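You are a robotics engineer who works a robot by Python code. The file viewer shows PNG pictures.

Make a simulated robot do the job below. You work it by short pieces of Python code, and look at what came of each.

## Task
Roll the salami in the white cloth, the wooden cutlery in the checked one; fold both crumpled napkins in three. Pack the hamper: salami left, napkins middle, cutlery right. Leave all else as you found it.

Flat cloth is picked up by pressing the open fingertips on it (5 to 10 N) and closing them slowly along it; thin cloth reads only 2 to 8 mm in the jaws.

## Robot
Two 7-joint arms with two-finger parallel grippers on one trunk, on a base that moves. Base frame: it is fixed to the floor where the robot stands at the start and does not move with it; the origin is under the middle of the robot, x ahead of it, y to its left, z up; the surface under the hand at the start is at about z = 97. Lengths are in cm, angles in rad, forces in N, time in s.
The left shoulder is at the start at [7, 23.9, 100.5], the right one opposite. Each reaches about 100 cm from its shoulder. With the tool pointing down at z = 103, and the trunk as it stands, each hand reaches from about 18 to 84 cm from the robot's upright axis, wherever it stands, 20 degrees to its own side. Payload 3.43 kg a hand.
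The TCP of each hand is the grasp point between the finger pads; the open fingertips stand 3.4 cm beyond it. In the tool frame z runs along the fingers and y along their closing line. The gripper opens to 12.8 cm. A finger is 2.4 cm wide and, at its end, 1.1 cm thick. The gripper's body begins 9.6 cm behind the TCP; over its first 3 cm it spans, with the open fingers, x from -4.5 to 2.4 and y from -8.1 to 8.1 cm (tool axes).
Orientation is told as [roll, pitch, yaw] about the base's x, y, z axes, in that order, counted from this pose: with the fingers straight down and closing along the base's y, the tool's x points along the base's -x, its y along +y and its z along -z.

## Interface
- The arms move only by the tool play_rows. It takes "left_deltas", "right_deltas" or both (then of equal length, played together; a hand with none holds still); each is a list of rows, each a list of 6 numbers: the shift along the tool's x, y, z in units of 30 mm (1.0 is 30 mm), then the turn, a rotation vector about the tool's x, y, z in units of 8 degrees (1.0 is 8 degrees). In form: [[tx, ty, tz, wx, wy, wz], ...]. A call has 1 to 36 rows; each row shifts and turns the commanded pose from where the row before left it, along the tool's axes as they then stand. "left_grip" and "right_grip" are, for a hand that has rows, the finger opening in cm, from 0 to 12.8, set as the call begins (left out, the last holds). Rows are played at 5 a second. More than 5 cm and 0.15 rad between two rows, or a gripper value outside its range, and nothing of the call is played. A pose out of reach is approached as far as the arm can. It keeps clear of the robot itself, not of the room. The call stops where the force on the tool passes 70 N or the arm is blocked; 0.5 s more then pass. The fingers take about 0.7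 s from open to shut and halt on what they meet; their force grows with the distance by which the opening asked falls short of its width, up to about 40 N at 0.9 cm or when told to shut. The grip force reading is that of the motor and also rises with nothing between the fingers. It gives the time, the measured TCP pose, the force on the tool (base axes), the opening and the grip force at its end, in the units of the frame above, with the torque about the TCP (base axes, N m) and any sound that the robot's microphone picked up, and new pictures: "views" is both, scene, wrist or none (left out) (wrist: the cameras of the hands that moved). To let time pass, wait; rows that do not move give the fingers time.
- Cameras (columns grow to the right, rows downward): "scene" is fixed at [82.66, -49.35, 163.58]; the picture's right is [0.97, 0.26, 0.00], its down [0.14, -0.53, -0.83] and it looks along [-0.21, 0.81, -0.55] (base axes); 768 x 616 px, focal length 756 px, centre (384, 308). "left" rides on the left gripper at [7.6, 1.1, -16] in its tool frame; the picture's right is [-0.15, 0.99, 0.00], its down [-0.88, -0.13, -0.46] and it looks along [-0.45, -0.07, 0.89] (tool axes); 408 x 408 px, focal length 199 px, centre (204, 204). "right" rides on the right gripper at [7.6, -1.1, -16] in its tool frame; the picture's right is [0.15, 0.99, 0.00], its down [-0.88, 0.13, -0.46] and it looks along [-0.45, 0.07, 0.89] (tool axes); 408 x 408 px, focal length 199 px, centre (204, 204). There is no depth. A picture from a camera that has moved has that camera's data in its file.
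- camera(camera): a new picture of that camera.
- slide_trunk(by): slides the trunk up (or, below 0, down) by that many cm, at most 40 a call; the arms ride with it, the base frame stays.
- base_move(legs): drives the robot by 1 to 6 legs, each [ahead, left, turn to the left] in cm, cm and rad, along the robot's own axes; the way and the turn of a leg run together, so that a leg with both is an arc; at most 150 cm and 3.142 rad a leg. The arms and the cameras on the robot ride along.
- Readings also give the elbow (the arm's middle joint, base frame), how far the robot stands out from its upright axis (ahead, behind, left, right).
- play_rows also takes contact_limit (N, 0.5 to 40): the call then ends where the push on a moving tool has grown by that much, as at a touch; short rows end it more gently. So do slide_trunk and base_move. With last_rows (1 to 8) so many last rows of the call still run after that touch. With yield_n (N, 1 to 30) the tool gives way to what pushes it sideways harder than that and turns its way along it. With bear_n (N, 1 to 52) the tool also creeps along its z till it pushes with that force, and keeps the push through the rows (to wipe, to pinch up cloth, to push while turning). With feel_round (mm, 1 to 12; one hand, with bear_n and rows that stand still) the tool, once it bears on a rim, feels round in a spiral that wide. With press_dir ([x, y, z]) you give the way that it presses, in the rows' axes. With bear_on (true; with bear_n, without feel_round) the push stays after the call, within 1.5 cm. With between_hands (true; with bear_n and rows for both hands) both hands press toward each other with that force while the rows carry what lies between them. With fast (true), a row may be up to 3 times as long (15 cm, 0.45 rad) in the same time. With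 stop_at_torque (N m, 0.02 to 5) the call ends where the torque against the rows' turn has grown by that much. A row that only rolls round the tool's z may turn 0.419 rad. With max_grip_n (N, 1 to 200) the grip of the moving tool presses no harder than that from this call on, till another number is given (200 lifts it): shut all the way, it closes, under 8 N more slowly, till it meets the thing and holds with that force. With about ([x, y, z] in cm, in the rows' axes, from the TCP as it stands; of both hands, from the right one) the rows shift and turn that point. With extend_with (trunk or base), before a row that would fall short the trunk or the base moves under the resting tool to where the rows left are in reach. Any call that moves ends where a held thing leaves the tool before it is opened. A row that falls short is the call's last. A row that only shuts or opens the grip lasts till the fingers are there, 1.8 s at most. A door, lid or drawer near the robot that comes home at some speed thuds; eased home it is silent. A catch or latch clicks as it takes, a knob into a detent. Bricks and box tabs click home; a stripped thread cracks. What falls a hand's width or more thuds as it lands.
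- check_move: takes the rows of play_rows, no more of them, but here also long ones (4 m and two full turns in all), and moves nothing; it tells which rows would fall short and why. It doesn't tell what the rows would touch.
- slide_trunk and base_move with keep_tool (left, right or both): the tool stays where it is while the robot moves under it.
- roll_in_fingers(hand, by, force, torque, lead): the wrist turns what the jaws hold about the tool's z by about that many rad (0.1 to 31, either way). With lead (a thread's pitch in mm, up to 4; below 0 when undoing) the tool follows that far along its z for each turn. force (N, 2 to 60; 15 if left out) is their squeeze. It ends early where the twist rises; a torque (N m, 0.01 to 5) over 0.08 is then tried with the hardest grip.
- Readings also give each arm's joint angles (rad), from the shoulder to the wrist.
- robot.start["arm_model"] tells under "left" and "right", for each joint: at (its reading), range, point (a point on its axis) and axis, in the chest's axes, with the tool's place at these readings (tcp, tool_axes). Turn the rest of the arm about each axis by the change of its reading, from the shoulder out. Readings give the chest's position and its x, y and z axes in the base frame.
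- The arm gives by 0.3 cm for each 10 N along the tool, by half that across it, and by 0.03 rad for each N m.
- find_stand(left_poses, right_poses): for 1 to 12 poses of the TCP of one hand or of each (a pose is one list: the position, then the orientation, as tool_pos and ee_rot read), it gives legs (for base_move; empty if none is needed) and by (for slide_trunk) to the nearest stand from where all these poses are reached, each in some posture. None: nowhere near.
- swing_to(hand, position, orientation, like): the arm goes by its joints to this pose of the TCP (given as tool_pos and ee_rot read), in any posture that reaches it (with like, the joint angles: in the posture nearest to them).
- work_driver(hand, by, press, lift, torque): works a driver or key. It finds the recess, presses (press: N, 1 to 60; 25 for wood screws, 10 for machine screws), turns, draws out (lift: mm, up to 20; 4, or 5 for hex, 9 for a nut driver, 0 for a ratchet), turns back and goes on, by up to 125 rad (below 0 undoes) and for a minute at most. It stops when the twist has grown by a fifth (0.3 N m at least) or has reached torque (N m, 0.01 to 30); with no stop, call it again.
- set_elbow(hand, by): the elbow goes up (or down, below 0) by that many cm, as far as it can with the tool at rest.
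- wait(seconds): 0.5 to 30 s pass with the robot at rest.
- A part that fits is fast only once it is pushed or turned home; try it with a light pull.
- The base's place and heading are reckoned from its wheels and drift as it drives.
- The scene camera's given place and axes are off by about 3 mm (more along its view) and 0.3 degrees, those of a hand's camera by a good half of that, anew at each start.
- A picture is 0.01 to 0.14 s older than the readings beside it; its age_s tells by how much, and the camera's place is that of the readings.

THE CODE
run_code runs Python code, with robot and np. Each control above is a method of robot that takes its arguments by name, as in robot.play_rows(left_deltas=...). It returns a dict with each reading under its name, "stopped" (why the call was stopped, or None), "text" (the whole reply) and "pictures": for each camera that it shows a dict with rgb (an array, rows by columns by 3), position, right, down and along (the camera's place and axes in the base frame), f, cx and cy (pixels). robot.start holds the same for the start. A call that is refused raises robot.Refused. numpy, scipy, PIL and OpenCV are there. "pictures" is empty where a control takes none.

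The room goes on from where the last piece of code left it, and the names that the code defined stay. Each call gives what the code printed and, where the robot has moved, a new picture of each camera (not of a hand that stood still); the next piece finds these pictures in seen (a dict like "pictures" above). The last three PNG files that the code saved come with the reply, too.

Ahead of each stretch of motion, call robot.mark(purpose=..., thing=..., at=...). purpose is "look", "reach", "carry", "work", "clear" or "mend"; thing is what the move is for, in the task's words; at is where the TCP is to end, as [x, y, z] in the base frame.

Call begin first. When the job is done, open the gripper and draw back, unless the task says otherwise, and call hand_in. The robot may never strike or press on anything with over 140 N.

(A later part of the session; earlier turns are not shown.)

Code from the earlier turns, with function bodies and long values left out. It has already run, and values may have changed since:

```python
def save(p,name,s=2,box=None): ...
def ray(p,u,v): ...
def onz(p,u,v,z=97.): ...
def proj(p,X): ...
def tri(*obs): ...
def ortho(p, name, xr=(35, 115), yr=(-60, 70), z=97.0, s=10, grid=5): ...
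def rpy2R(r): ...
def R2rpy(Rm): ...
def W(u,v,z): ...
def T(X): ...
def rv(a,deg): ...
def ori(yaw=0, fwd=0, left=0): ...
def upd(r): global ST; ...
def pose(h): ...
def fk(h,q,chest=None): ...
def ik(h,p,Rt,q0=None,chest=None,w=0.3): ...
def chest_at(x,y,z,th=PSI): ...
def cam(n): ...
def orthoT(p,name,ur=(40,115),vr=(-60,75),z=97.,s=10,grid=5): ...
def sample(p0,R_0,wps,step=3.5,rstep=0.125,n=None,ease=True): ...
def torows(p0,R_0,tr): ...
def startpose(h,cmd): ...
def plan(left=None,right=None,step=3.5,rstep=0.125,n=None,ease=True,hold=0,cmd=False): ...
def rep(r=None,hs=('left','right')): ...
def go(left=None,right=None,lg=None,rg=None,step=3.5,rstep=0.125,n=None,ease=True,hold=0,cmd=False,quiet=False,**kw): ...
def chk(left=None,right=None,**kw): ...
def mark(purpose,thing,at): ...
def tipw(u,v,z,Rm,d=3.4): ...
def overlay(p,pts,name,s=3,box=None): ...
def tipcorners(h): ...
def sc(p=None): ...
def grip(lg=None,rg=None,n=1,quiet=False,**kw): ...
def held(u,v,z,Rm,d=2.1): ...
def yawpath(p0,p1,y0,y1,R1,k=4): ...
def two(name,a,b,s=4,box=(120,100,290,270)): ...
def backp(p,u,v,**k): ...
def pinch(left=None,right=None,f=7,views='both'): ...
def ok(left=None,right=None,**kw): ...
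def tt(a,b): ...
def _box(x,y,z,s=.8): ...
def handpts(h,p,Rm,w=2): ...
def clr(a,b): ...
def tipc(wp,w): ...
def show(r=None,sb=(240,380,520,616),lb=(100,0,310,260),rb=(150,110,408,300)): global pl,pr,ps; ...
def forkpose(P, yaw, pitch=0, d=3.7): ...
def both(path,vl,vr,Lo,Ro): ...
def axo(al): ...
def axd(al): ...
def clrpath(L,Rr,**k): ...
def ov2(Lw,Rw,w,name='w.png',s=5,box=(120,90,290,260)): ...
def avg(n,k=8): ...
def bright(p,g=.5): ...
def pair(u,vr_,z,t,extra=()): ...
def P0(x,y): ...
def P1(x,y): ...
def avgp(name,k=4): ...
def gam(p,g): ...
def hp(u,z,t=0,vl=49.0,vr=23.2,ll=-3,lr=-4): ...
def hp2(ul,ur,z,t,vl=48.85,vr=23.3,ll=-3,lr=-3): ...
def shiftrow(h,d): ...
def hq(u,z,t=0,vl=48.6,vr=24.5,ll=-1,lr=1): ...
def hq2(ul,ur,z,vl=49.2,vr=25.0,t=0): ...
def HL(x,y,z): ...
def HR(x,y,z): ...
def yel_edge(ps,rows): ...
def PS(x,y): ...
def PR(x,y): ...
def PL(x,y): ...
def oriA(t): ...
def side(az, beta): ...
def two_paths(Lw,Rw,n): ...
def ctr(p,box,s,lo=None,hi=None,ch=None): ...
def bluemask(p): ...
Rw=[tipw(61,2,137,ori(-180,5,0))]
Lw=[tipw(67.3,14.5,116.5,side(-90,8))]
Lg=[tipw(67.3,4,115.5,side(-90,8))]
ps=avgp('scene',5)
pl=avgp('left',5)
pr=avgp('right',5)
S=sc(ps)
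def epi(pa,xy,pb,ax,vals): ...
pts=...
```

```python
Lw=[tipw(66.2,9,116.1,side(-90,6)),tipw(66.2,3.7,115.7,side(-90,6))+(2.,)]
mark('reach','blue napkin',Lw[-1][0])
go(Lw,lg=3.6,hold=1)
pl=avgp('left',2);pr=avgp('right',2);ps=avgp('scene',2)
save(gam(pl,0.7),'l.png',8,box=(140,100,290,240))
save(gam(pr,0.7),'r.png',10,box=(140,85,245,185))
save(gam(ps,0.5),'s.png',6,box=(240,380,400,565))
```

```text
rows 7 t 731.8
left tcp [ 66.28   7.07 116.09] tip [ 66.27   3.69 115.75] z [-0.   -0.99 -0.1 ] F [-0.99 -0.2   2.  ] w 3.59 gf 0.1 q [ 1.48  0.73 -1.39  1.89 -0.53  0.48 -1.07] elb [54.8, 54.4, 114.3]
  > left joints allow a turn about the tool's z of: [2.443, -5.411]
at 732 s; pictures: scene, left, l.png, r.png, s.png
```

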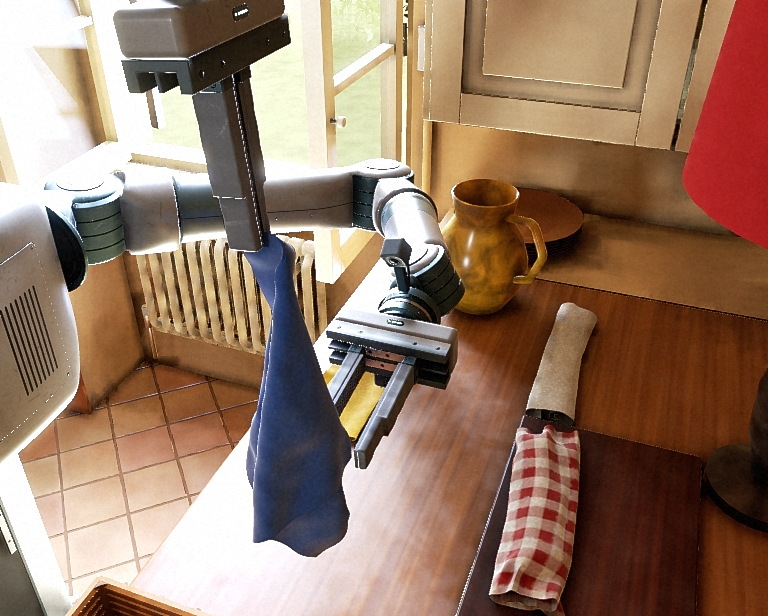

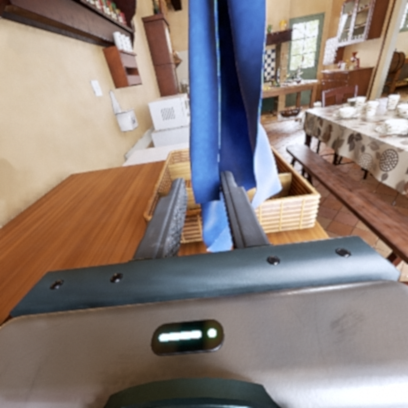

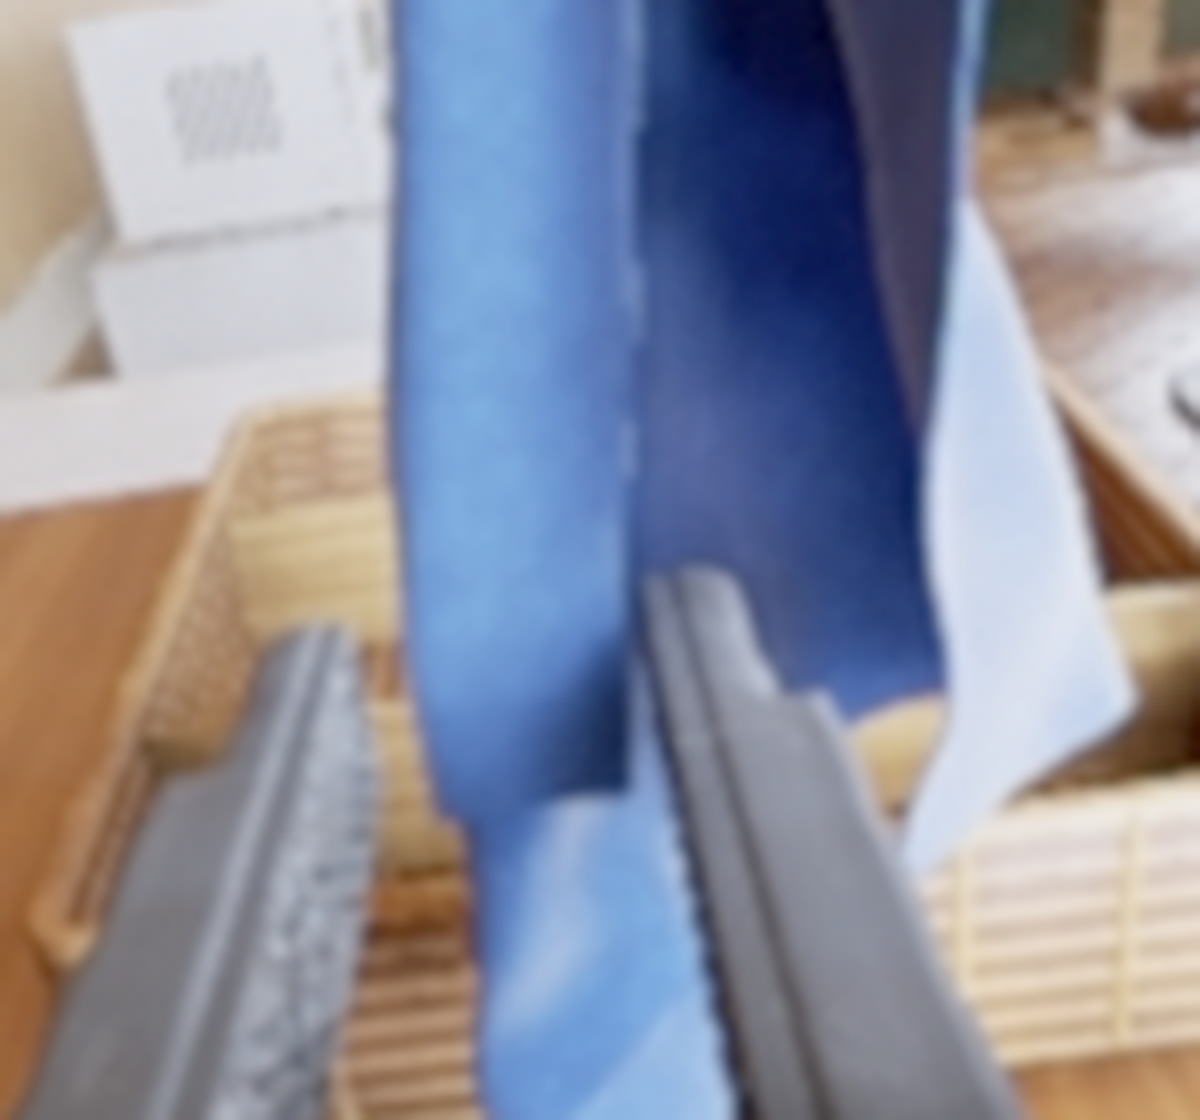

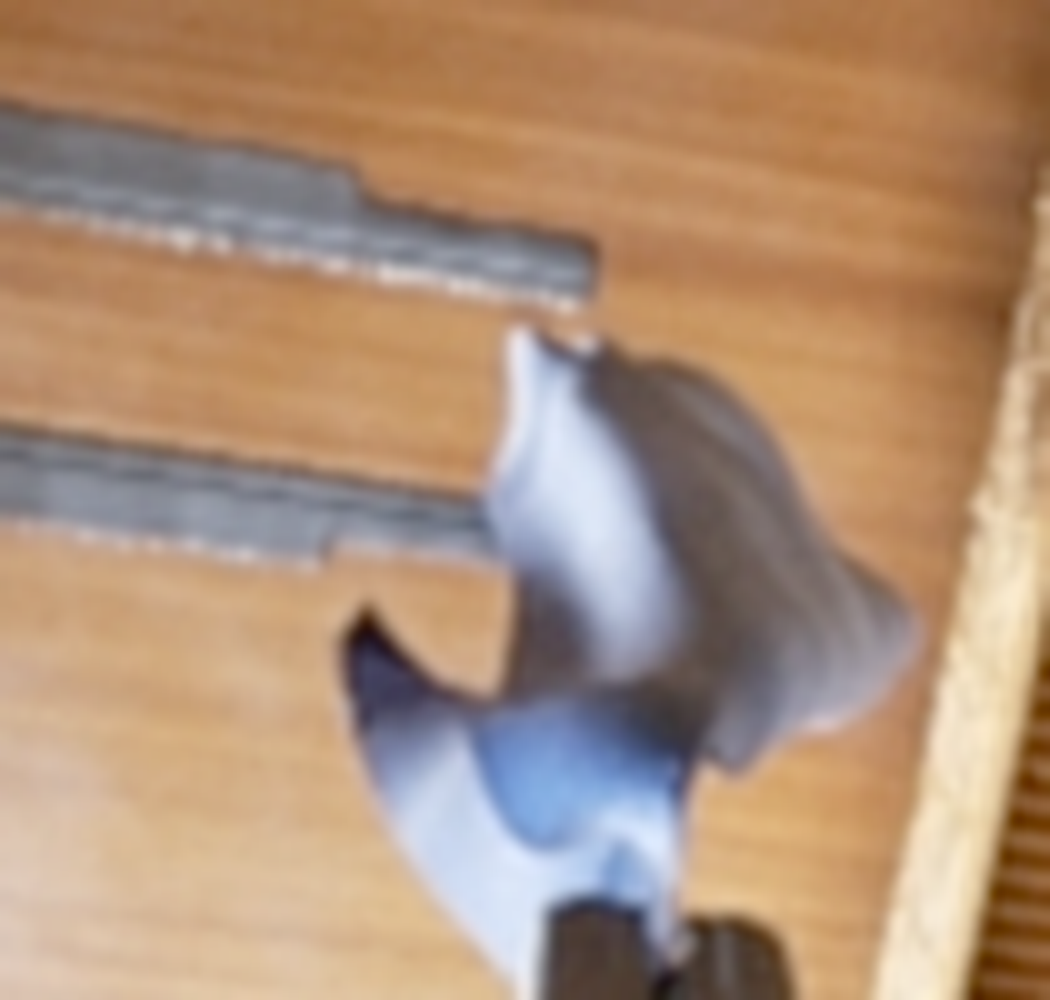

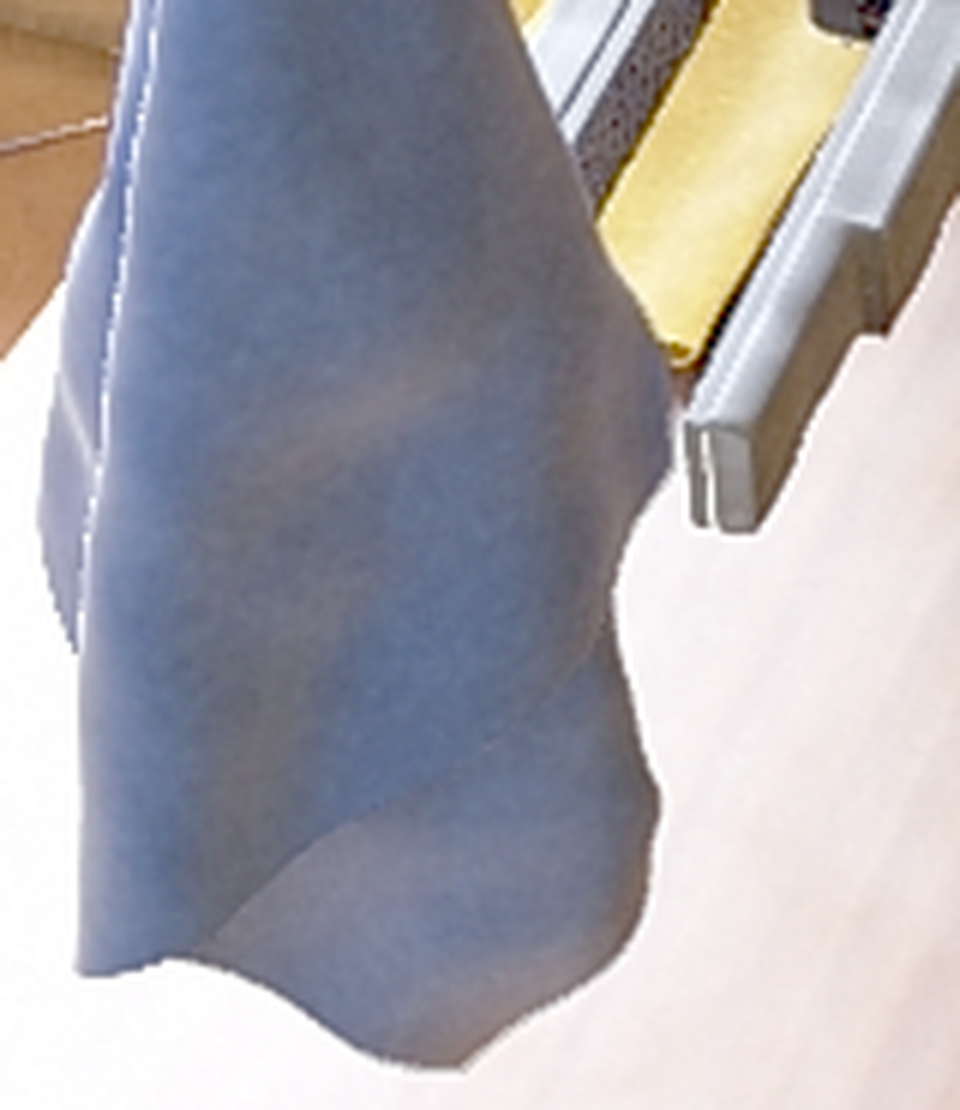

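```python
mark('reach','blue napkin',tipw(66.4,3.4,115.7,side(-90,6))[0])
go([tipw(66.4,3.4,115.7,side(-90,6))],lg=0,n=2,hold=5,max_grip_n=20)
pl=avgp('left',2);pr=avgp('right',2);ps=avgp('scene',2)
save(gam(pl,0.7),'l.png',8,box=(140,100,290,240))
save(gam(pr,0.7),'r.png',10,box=(140,85,245,185))
save(gam(ps,0.5),'s.png',6,box=(240,380,400,565))
```

```text
rows 7 t 734.1
left tcp [ 66.38   6.68 116.03] tip [ 66.41   3.3  115.68] z [ 0.01 -0.99 -0.1 ] F [-0.89 -0.19  2.5 ] w 0.22 gf 31.3 q [ 1.49  0.73 -1.4   1.89 -0.53  0.47 -1.06] elb [55.0, 54.1, 114.5]
  > left_mean force: [-1.13, 0.15, 2.05]
  > right_mean force: [-0.45, 0.49, 1.05]
  > left joints allow a turn about the tool's z of: [2.443, -5.411]
at 734 s; pictures: scene, left, l.png, r.png, s.png
```

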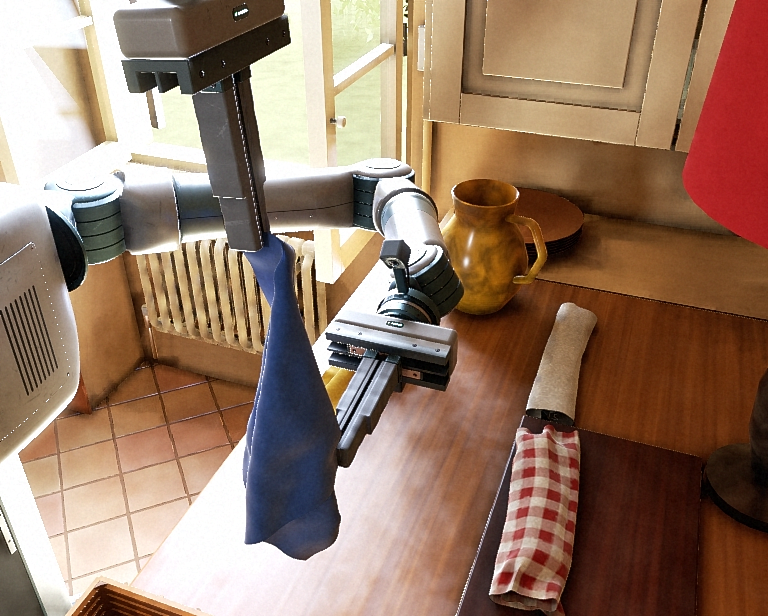

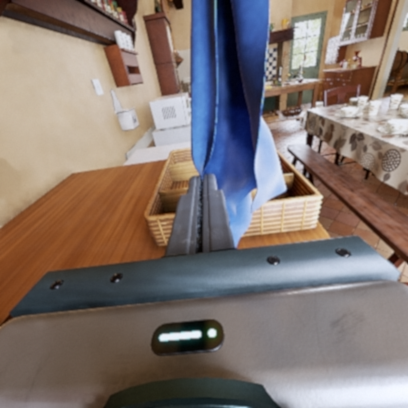

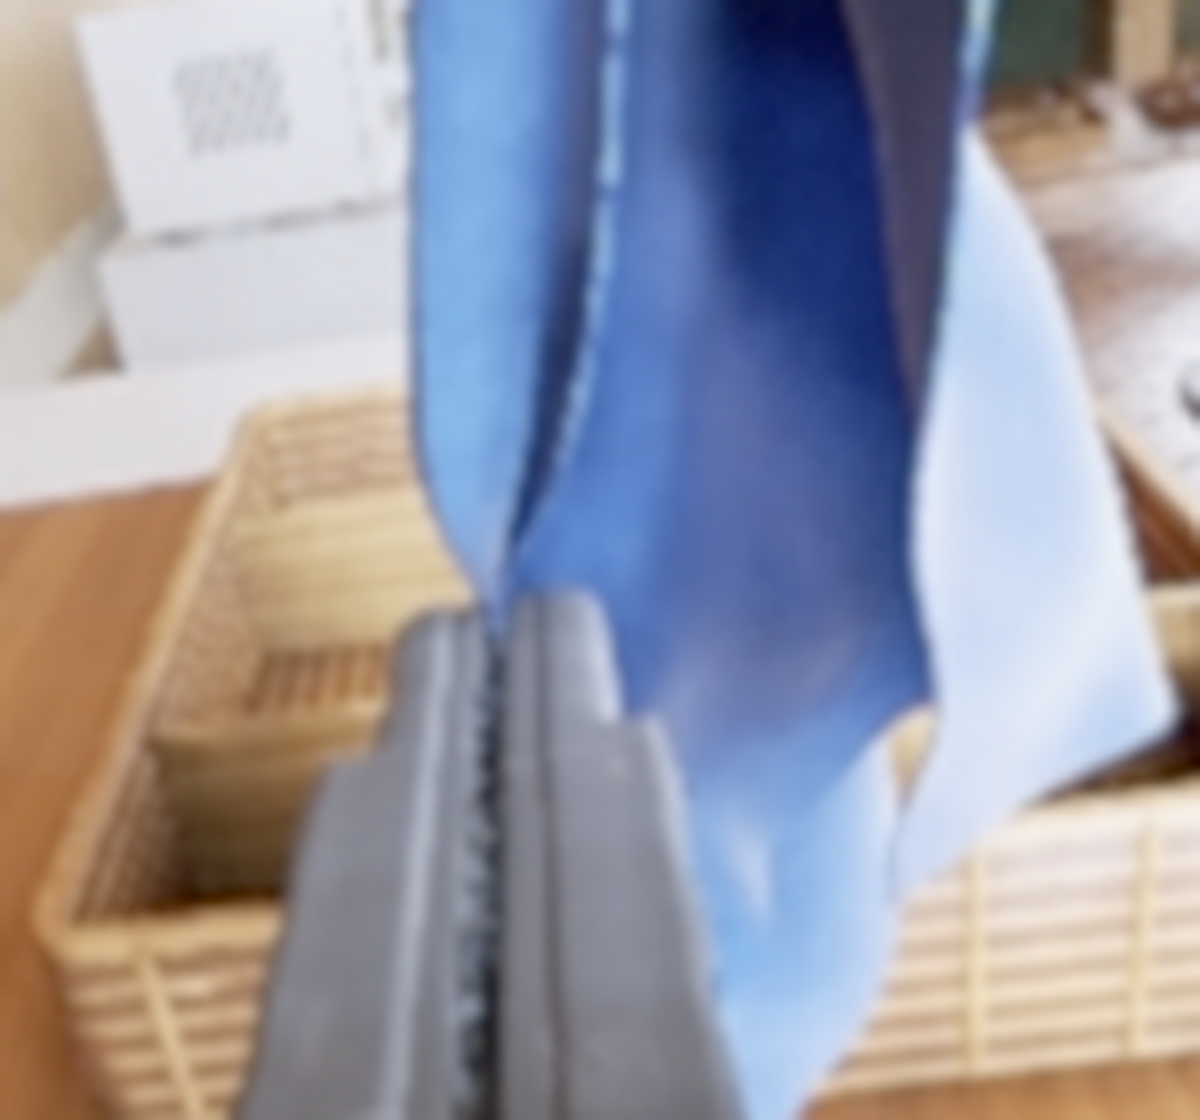

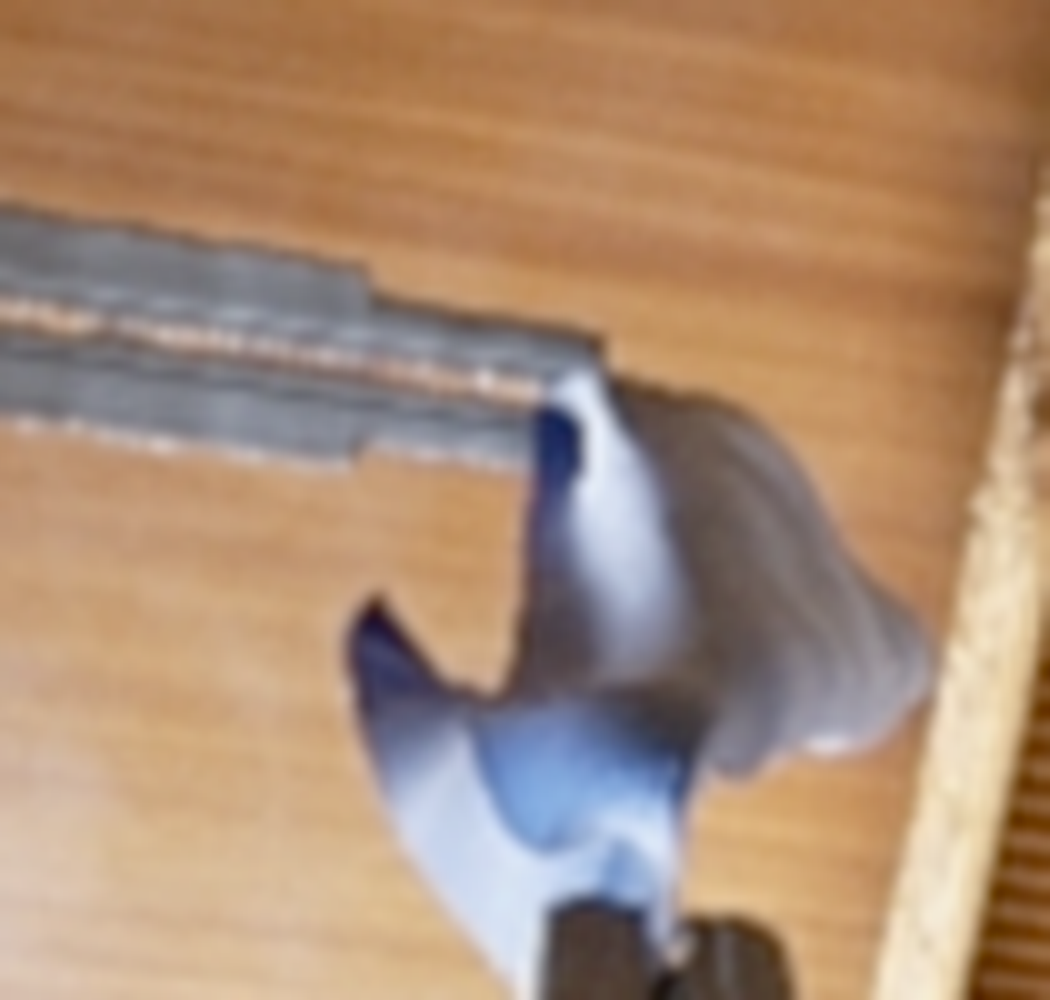

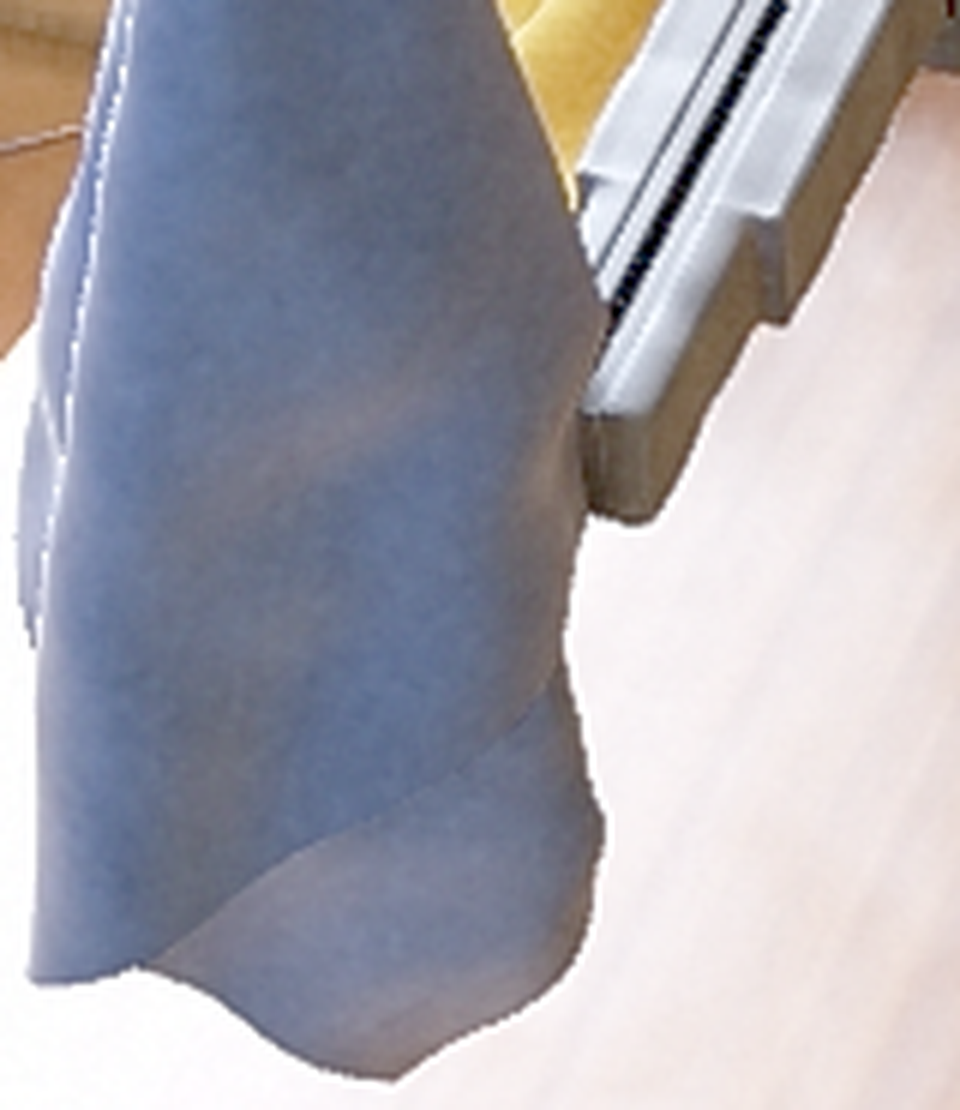

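```python
Rw=[tipw(57,-1.5,131.5,ori(-135,2,3)),tipw(49,-3.6,124,ori(-90,0,1))]
Lw=[tipw(60.5,14,118.5,side(-90,47)),tipw(49,20.0,124,ori(90,0,-1))]
for a,b in zip(sample(*pose('left'),Lw,n=14),sample(*pose('right'),Rw,n=14)):
    print(round(np.linalg.norm(a[0]+a[1][:,2]*3.4-b[0]-b[1][:,2]*3.4),1),round(clr(a,b),1),end=' | ')
print()
if ok(Lw,Rw):
    mark('work','blue napkin',Lw[-1][0])
    go(Lw,Rw,n=16,hold=4)
    ps=avgp('scene',3);pl=avgp('left',3);pr=avgp('right',3)
    save(gam(ps,0.55),'s.png',3,box=(0,200,400,616))
    two('lr.png',gam(pl,0.8),gam(pr,0.8),s=3,box=(80,0,330,250))
```

```text
21.6 17.1 | 21.0 16.9 | 20.6 17.0 | 20.4 17.2 | 20.4 16.7 | 20.5 15.7 | 20.6 14.8 | 20.8 12.3 | 21.1 9.9 | 21.6 7.9 | 22.2 6.0 | 22.8 4.5 | 23.4 3.6 | 23.6 3.2 | 
rows 20 t 738.8
left tcp [ 48.98  20.1  127.44] tip [ 48.98  20.05 124.04] z [ 0.   -0.02 -1.  ] F [-0.71 -0.98  0.1 ] w 0.23 gf 20.3 q [ 2.57  0.53 -1.83  1.93 -0.69  1.55 -0.29] elb [41.9, 48.2, 148.8]
right tcp [ 48.94  -3.65 127.38] tip [ 48.95  -3.6  123.98] z [ 0.    0.02 -1.  ] F [ 0.02 -0.2   1.1 ] w 0.22 gf 18.9 q [ 2.5   0.59 -1.74  1.95 -0.73  1.63 -0.25] elb [34.3, -39.5, 146.3]
  > left_mean force: [-0.51, -0.47, 0.4]
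  > right_mean force: [-0.3, -0.18, 1.1]
  > left joints allow a turn about the tool's z of: [3.142, -3.665]
  > right joints allow a turn about the tool's z of: [3.665, -2.967]
at 740 s; pictures: scene, right, left, s.png, lr.png
```

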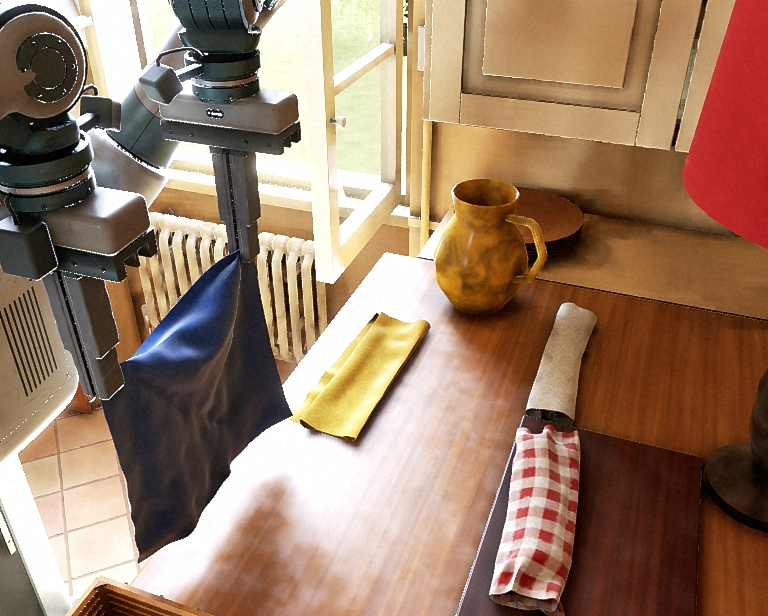

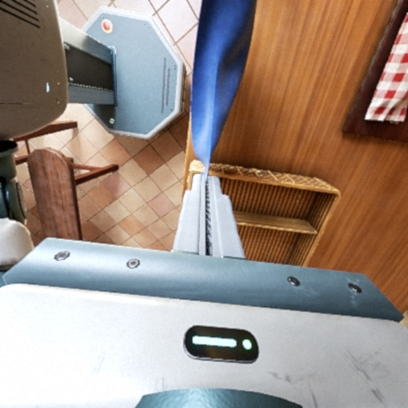

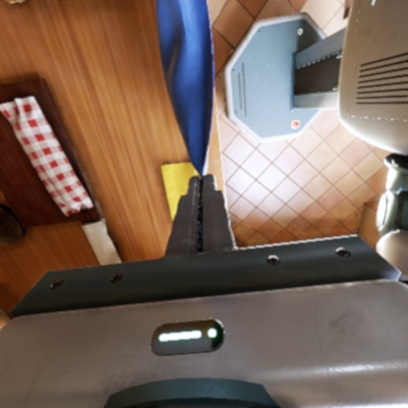

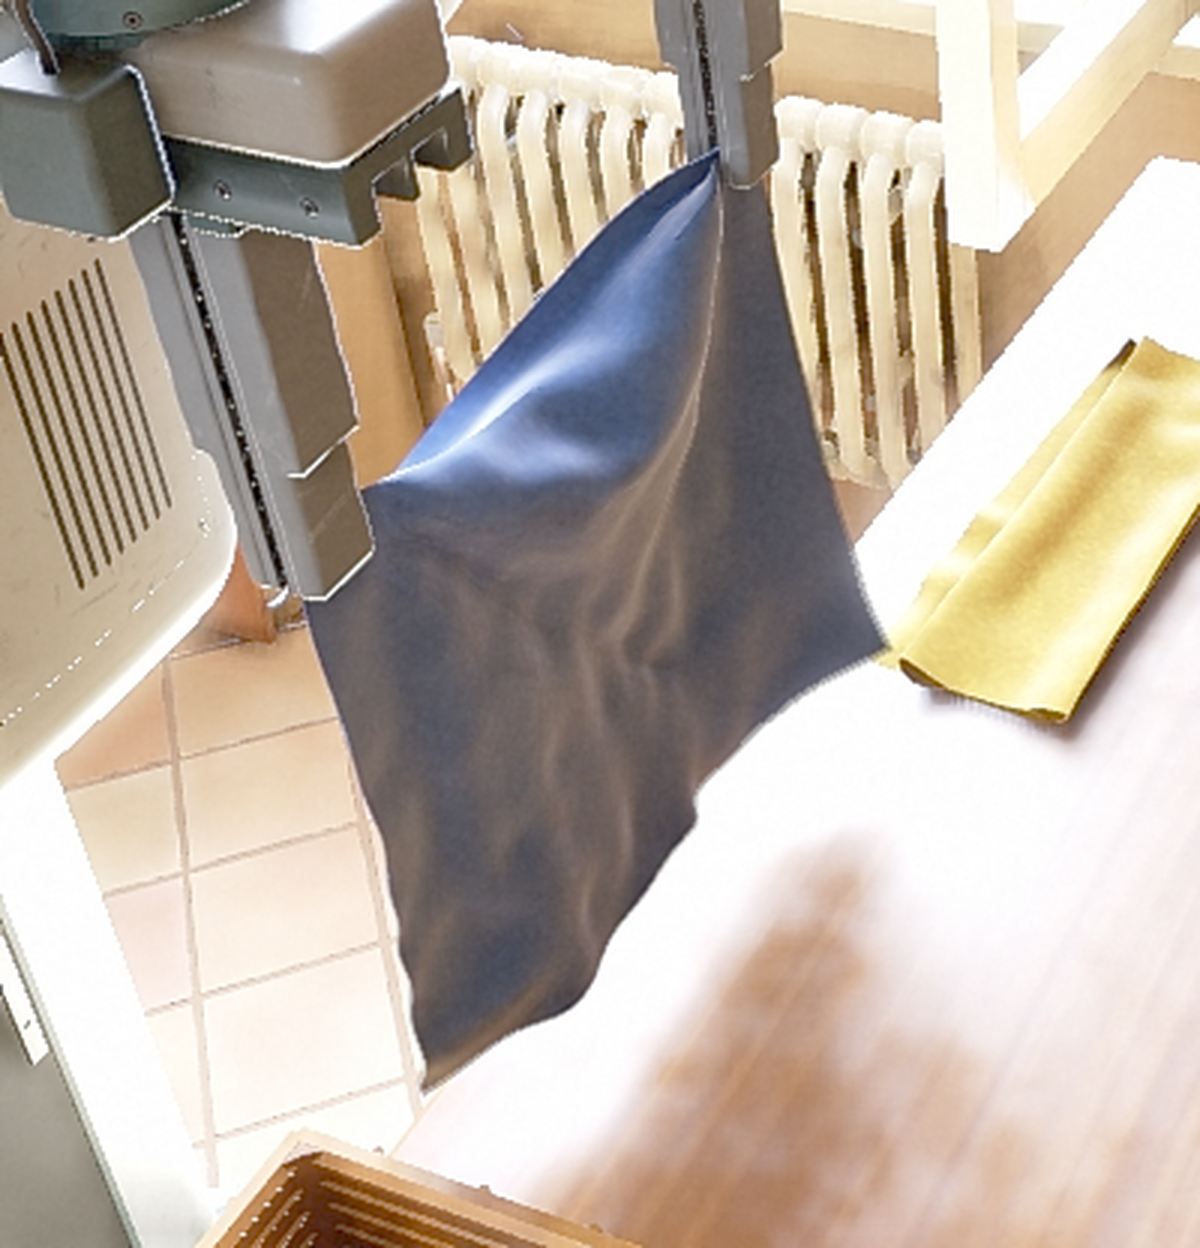

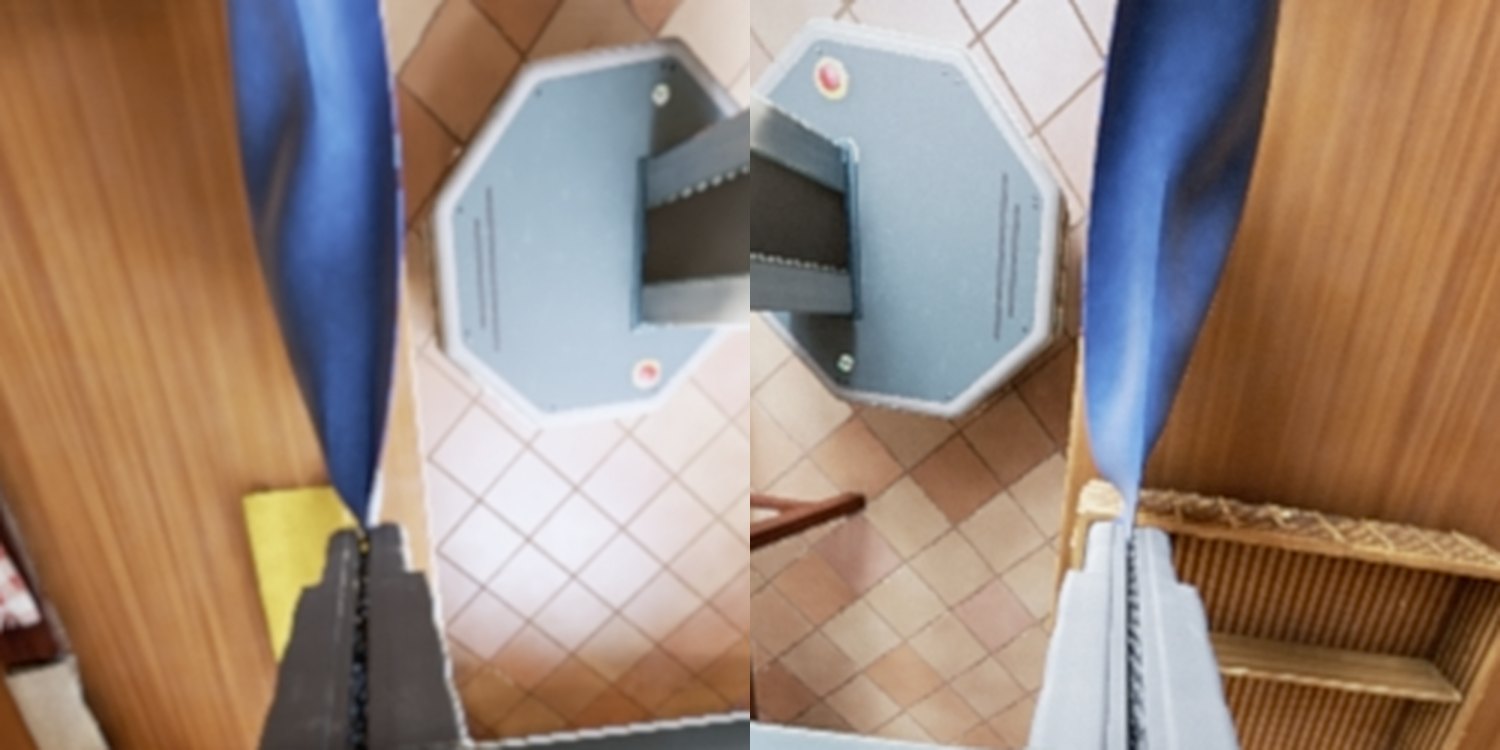

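```python
ps=avgp('scene',5);pl=avgp('left',5);pr=avgp('right',5);S=sc(ps)
save(gam(ps,0.55),'s.png',3,box=(0,200,400,616))
for nm,(x,y) in dict(Lb=(296,416.7),Rb=(141.7,564),mid=(232,473)).items():
    print(nm,[backp(S,x,y,u_=uu).round(1) for uu in (47,48,49,50,51)])
save(gam(pr,0.8),'r.png',6,box=(170,120,350,260))
save(gam(pl,0.7),'l.png',8,box=(140,60,260,200))
```

```text
Lb [array([47. , 31.9, 90.6]), array([48. , 30.1, 92.4]), array([49. , 28.4, 94.2]), array([50. , 26.6, 96. ]), array([51. , 24.8, 97.7])]
Rb [array([47. , -2.5, 99.2]), array([ 48. ,  -3.4, 100.8]), array([ 49. ,  -4.3, 102.4]), array([ 50. ,  -5.3, 103.9]), array([ 51. ,  -6.2, 105.5])]
mid [array([47. , 14.9, 95.6]), array([48. , 13.5, 97.2]), array([49. , 12.2, 98.9]), array([ 50. ,  10.8, 100.6]), array([ 51. ,   9.5, 102.2])]
at 740 s; pictures: s.png, r.png, l.png
```

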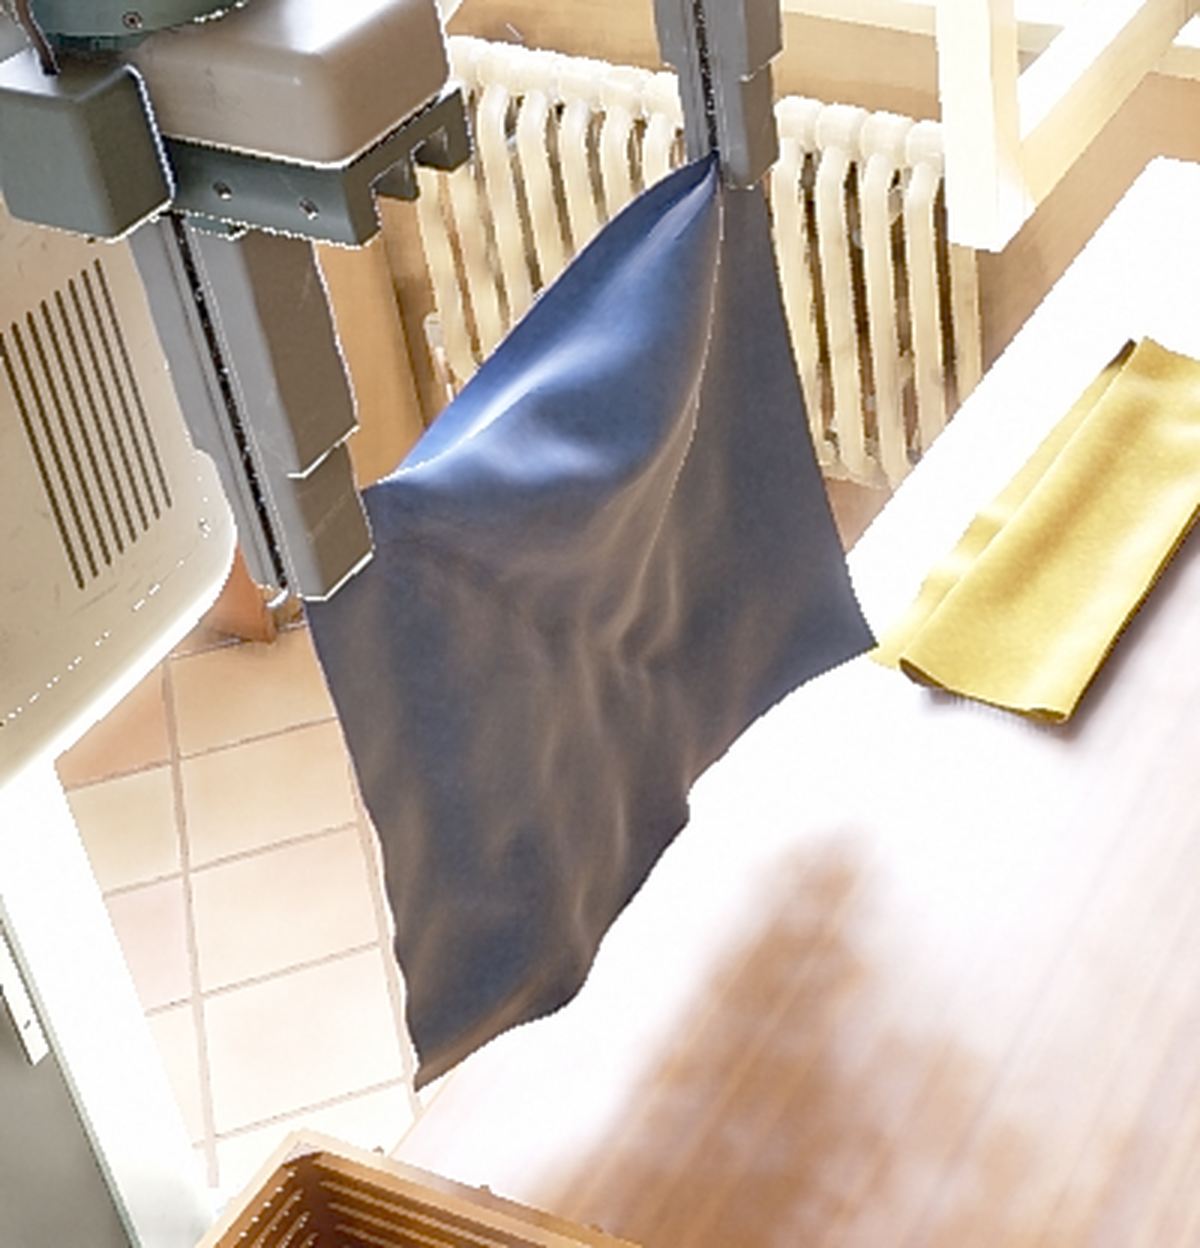

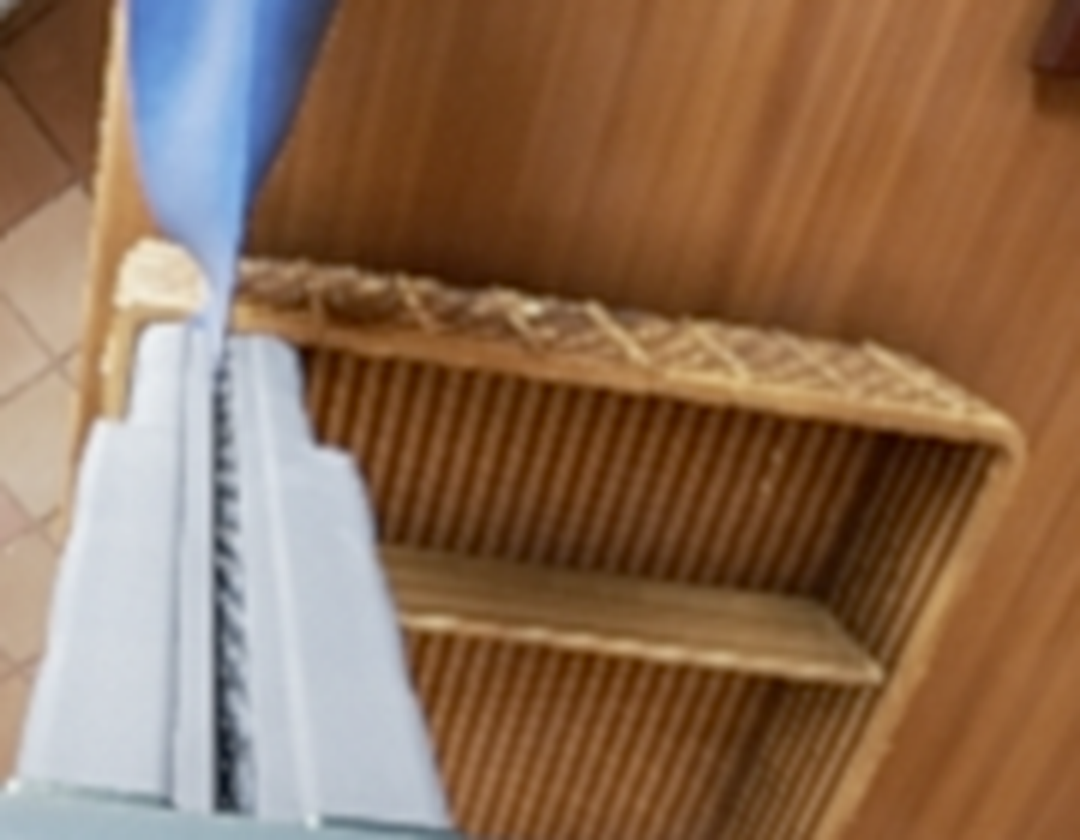

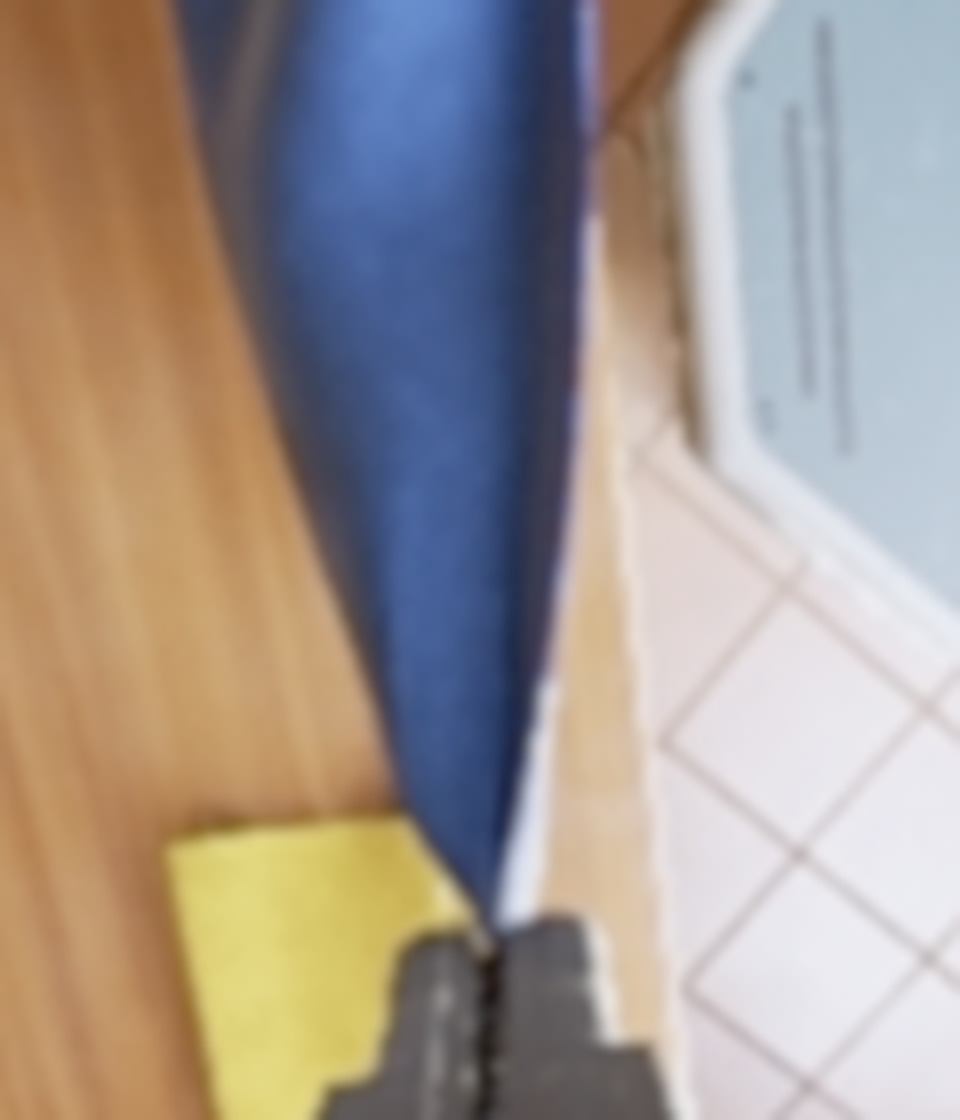

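```python
for x,y in [(300,268),(600,305),(850,340)]: print('foot',backp(pr,170+x/6,120+y/6,z_=97.05).round(1))
for x,y in [(300,312),(600,355),(900,400)]: print('rim',backp(pr,170+x/6,120+y/6,z_=103).round(1))
vl,vr=20.4,-4.0
def LL(u,z,t,v=None,yaw=90): return tipw(u,vl if v is None else v,z,ori(yaw,t,-1))
def RR(u,z,t,v=None,yaw=-90): return tipw(u,vr if v is None else v,z,ori(yaw,t,1))
Rw=[RR(48.3,121.5,0),RR(49.3,118.5,2),RR(58.3,108.8,3),RR(67.2,101.2,4),RR(72.2,99.2,4)]
Lw=[LL(48.3,123.5,0),LL(49.3,120.6,2),LL(59.3,110,3),LL(69,101.6,4),LL(74.3,99.2,4)]
if ok(Lw,Rw):
    mark('work','blue napkin',Lw[-1][0])
    go(Lw,Rw,n=20,hold=2)
    ps=avgp('scene',3);pl=avgp('left',3);pr=avgp('right',3)
    orthoT(gam(sc(ps),0.7),'o.png',(44,82),(-10,28),97.2,22,2)
    two('lr.png',gam(pl,0.8),gam(pr,0.8),s=2,box=(0,0,408,300))
```

```text
foot [53.5 -8.1 97. ]
foot [65.7 -7.8 97. ]
foot [76.3 -7.8 97. ]
rim [ 53.1  -8.1 103. ]
rim [ 64.   -8.2 103. ]
rim [ 75.3  -8.2 103. ]
rows 22 t 745.0
left tcp [ 74.02  20.44 102.57] tip [74.26 20.38 99.18] z [ 0.07 -0.02 -1.  ] F [-0.54 -0.66  0.9 ] w 0.23 gf 20.2 q [ 2.06  0.39 -2.09  1.59 -1.16  1.23 -0.54] elb [56.3, 41.6, 134.6]
right tcp [ 72.01  -3.99 102.64] tip [72.24 -3.92 99.25] z [ 0.07  0.02 -1.  ] F [-0.61  0.04  0.9 ] w 0.22 gf 19.2 q [ 2.01  0.49 -1.97  1.68 -1.26  1.31 -0.48] elb [47.8, -37.1, 132.3]
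  > left_mean force: [-0.59, -0.69, 0.87]
  > right_mean force: [-0.25, 0.34, 0.84]
  > left joints allow a turn about the tool's z of: [2.443, -3.84]
  > right joints allow a turn about the tool's z of: [3.665, -2.443]
at 745 s; pictures: scene, right, left, o.png, lr.png
```

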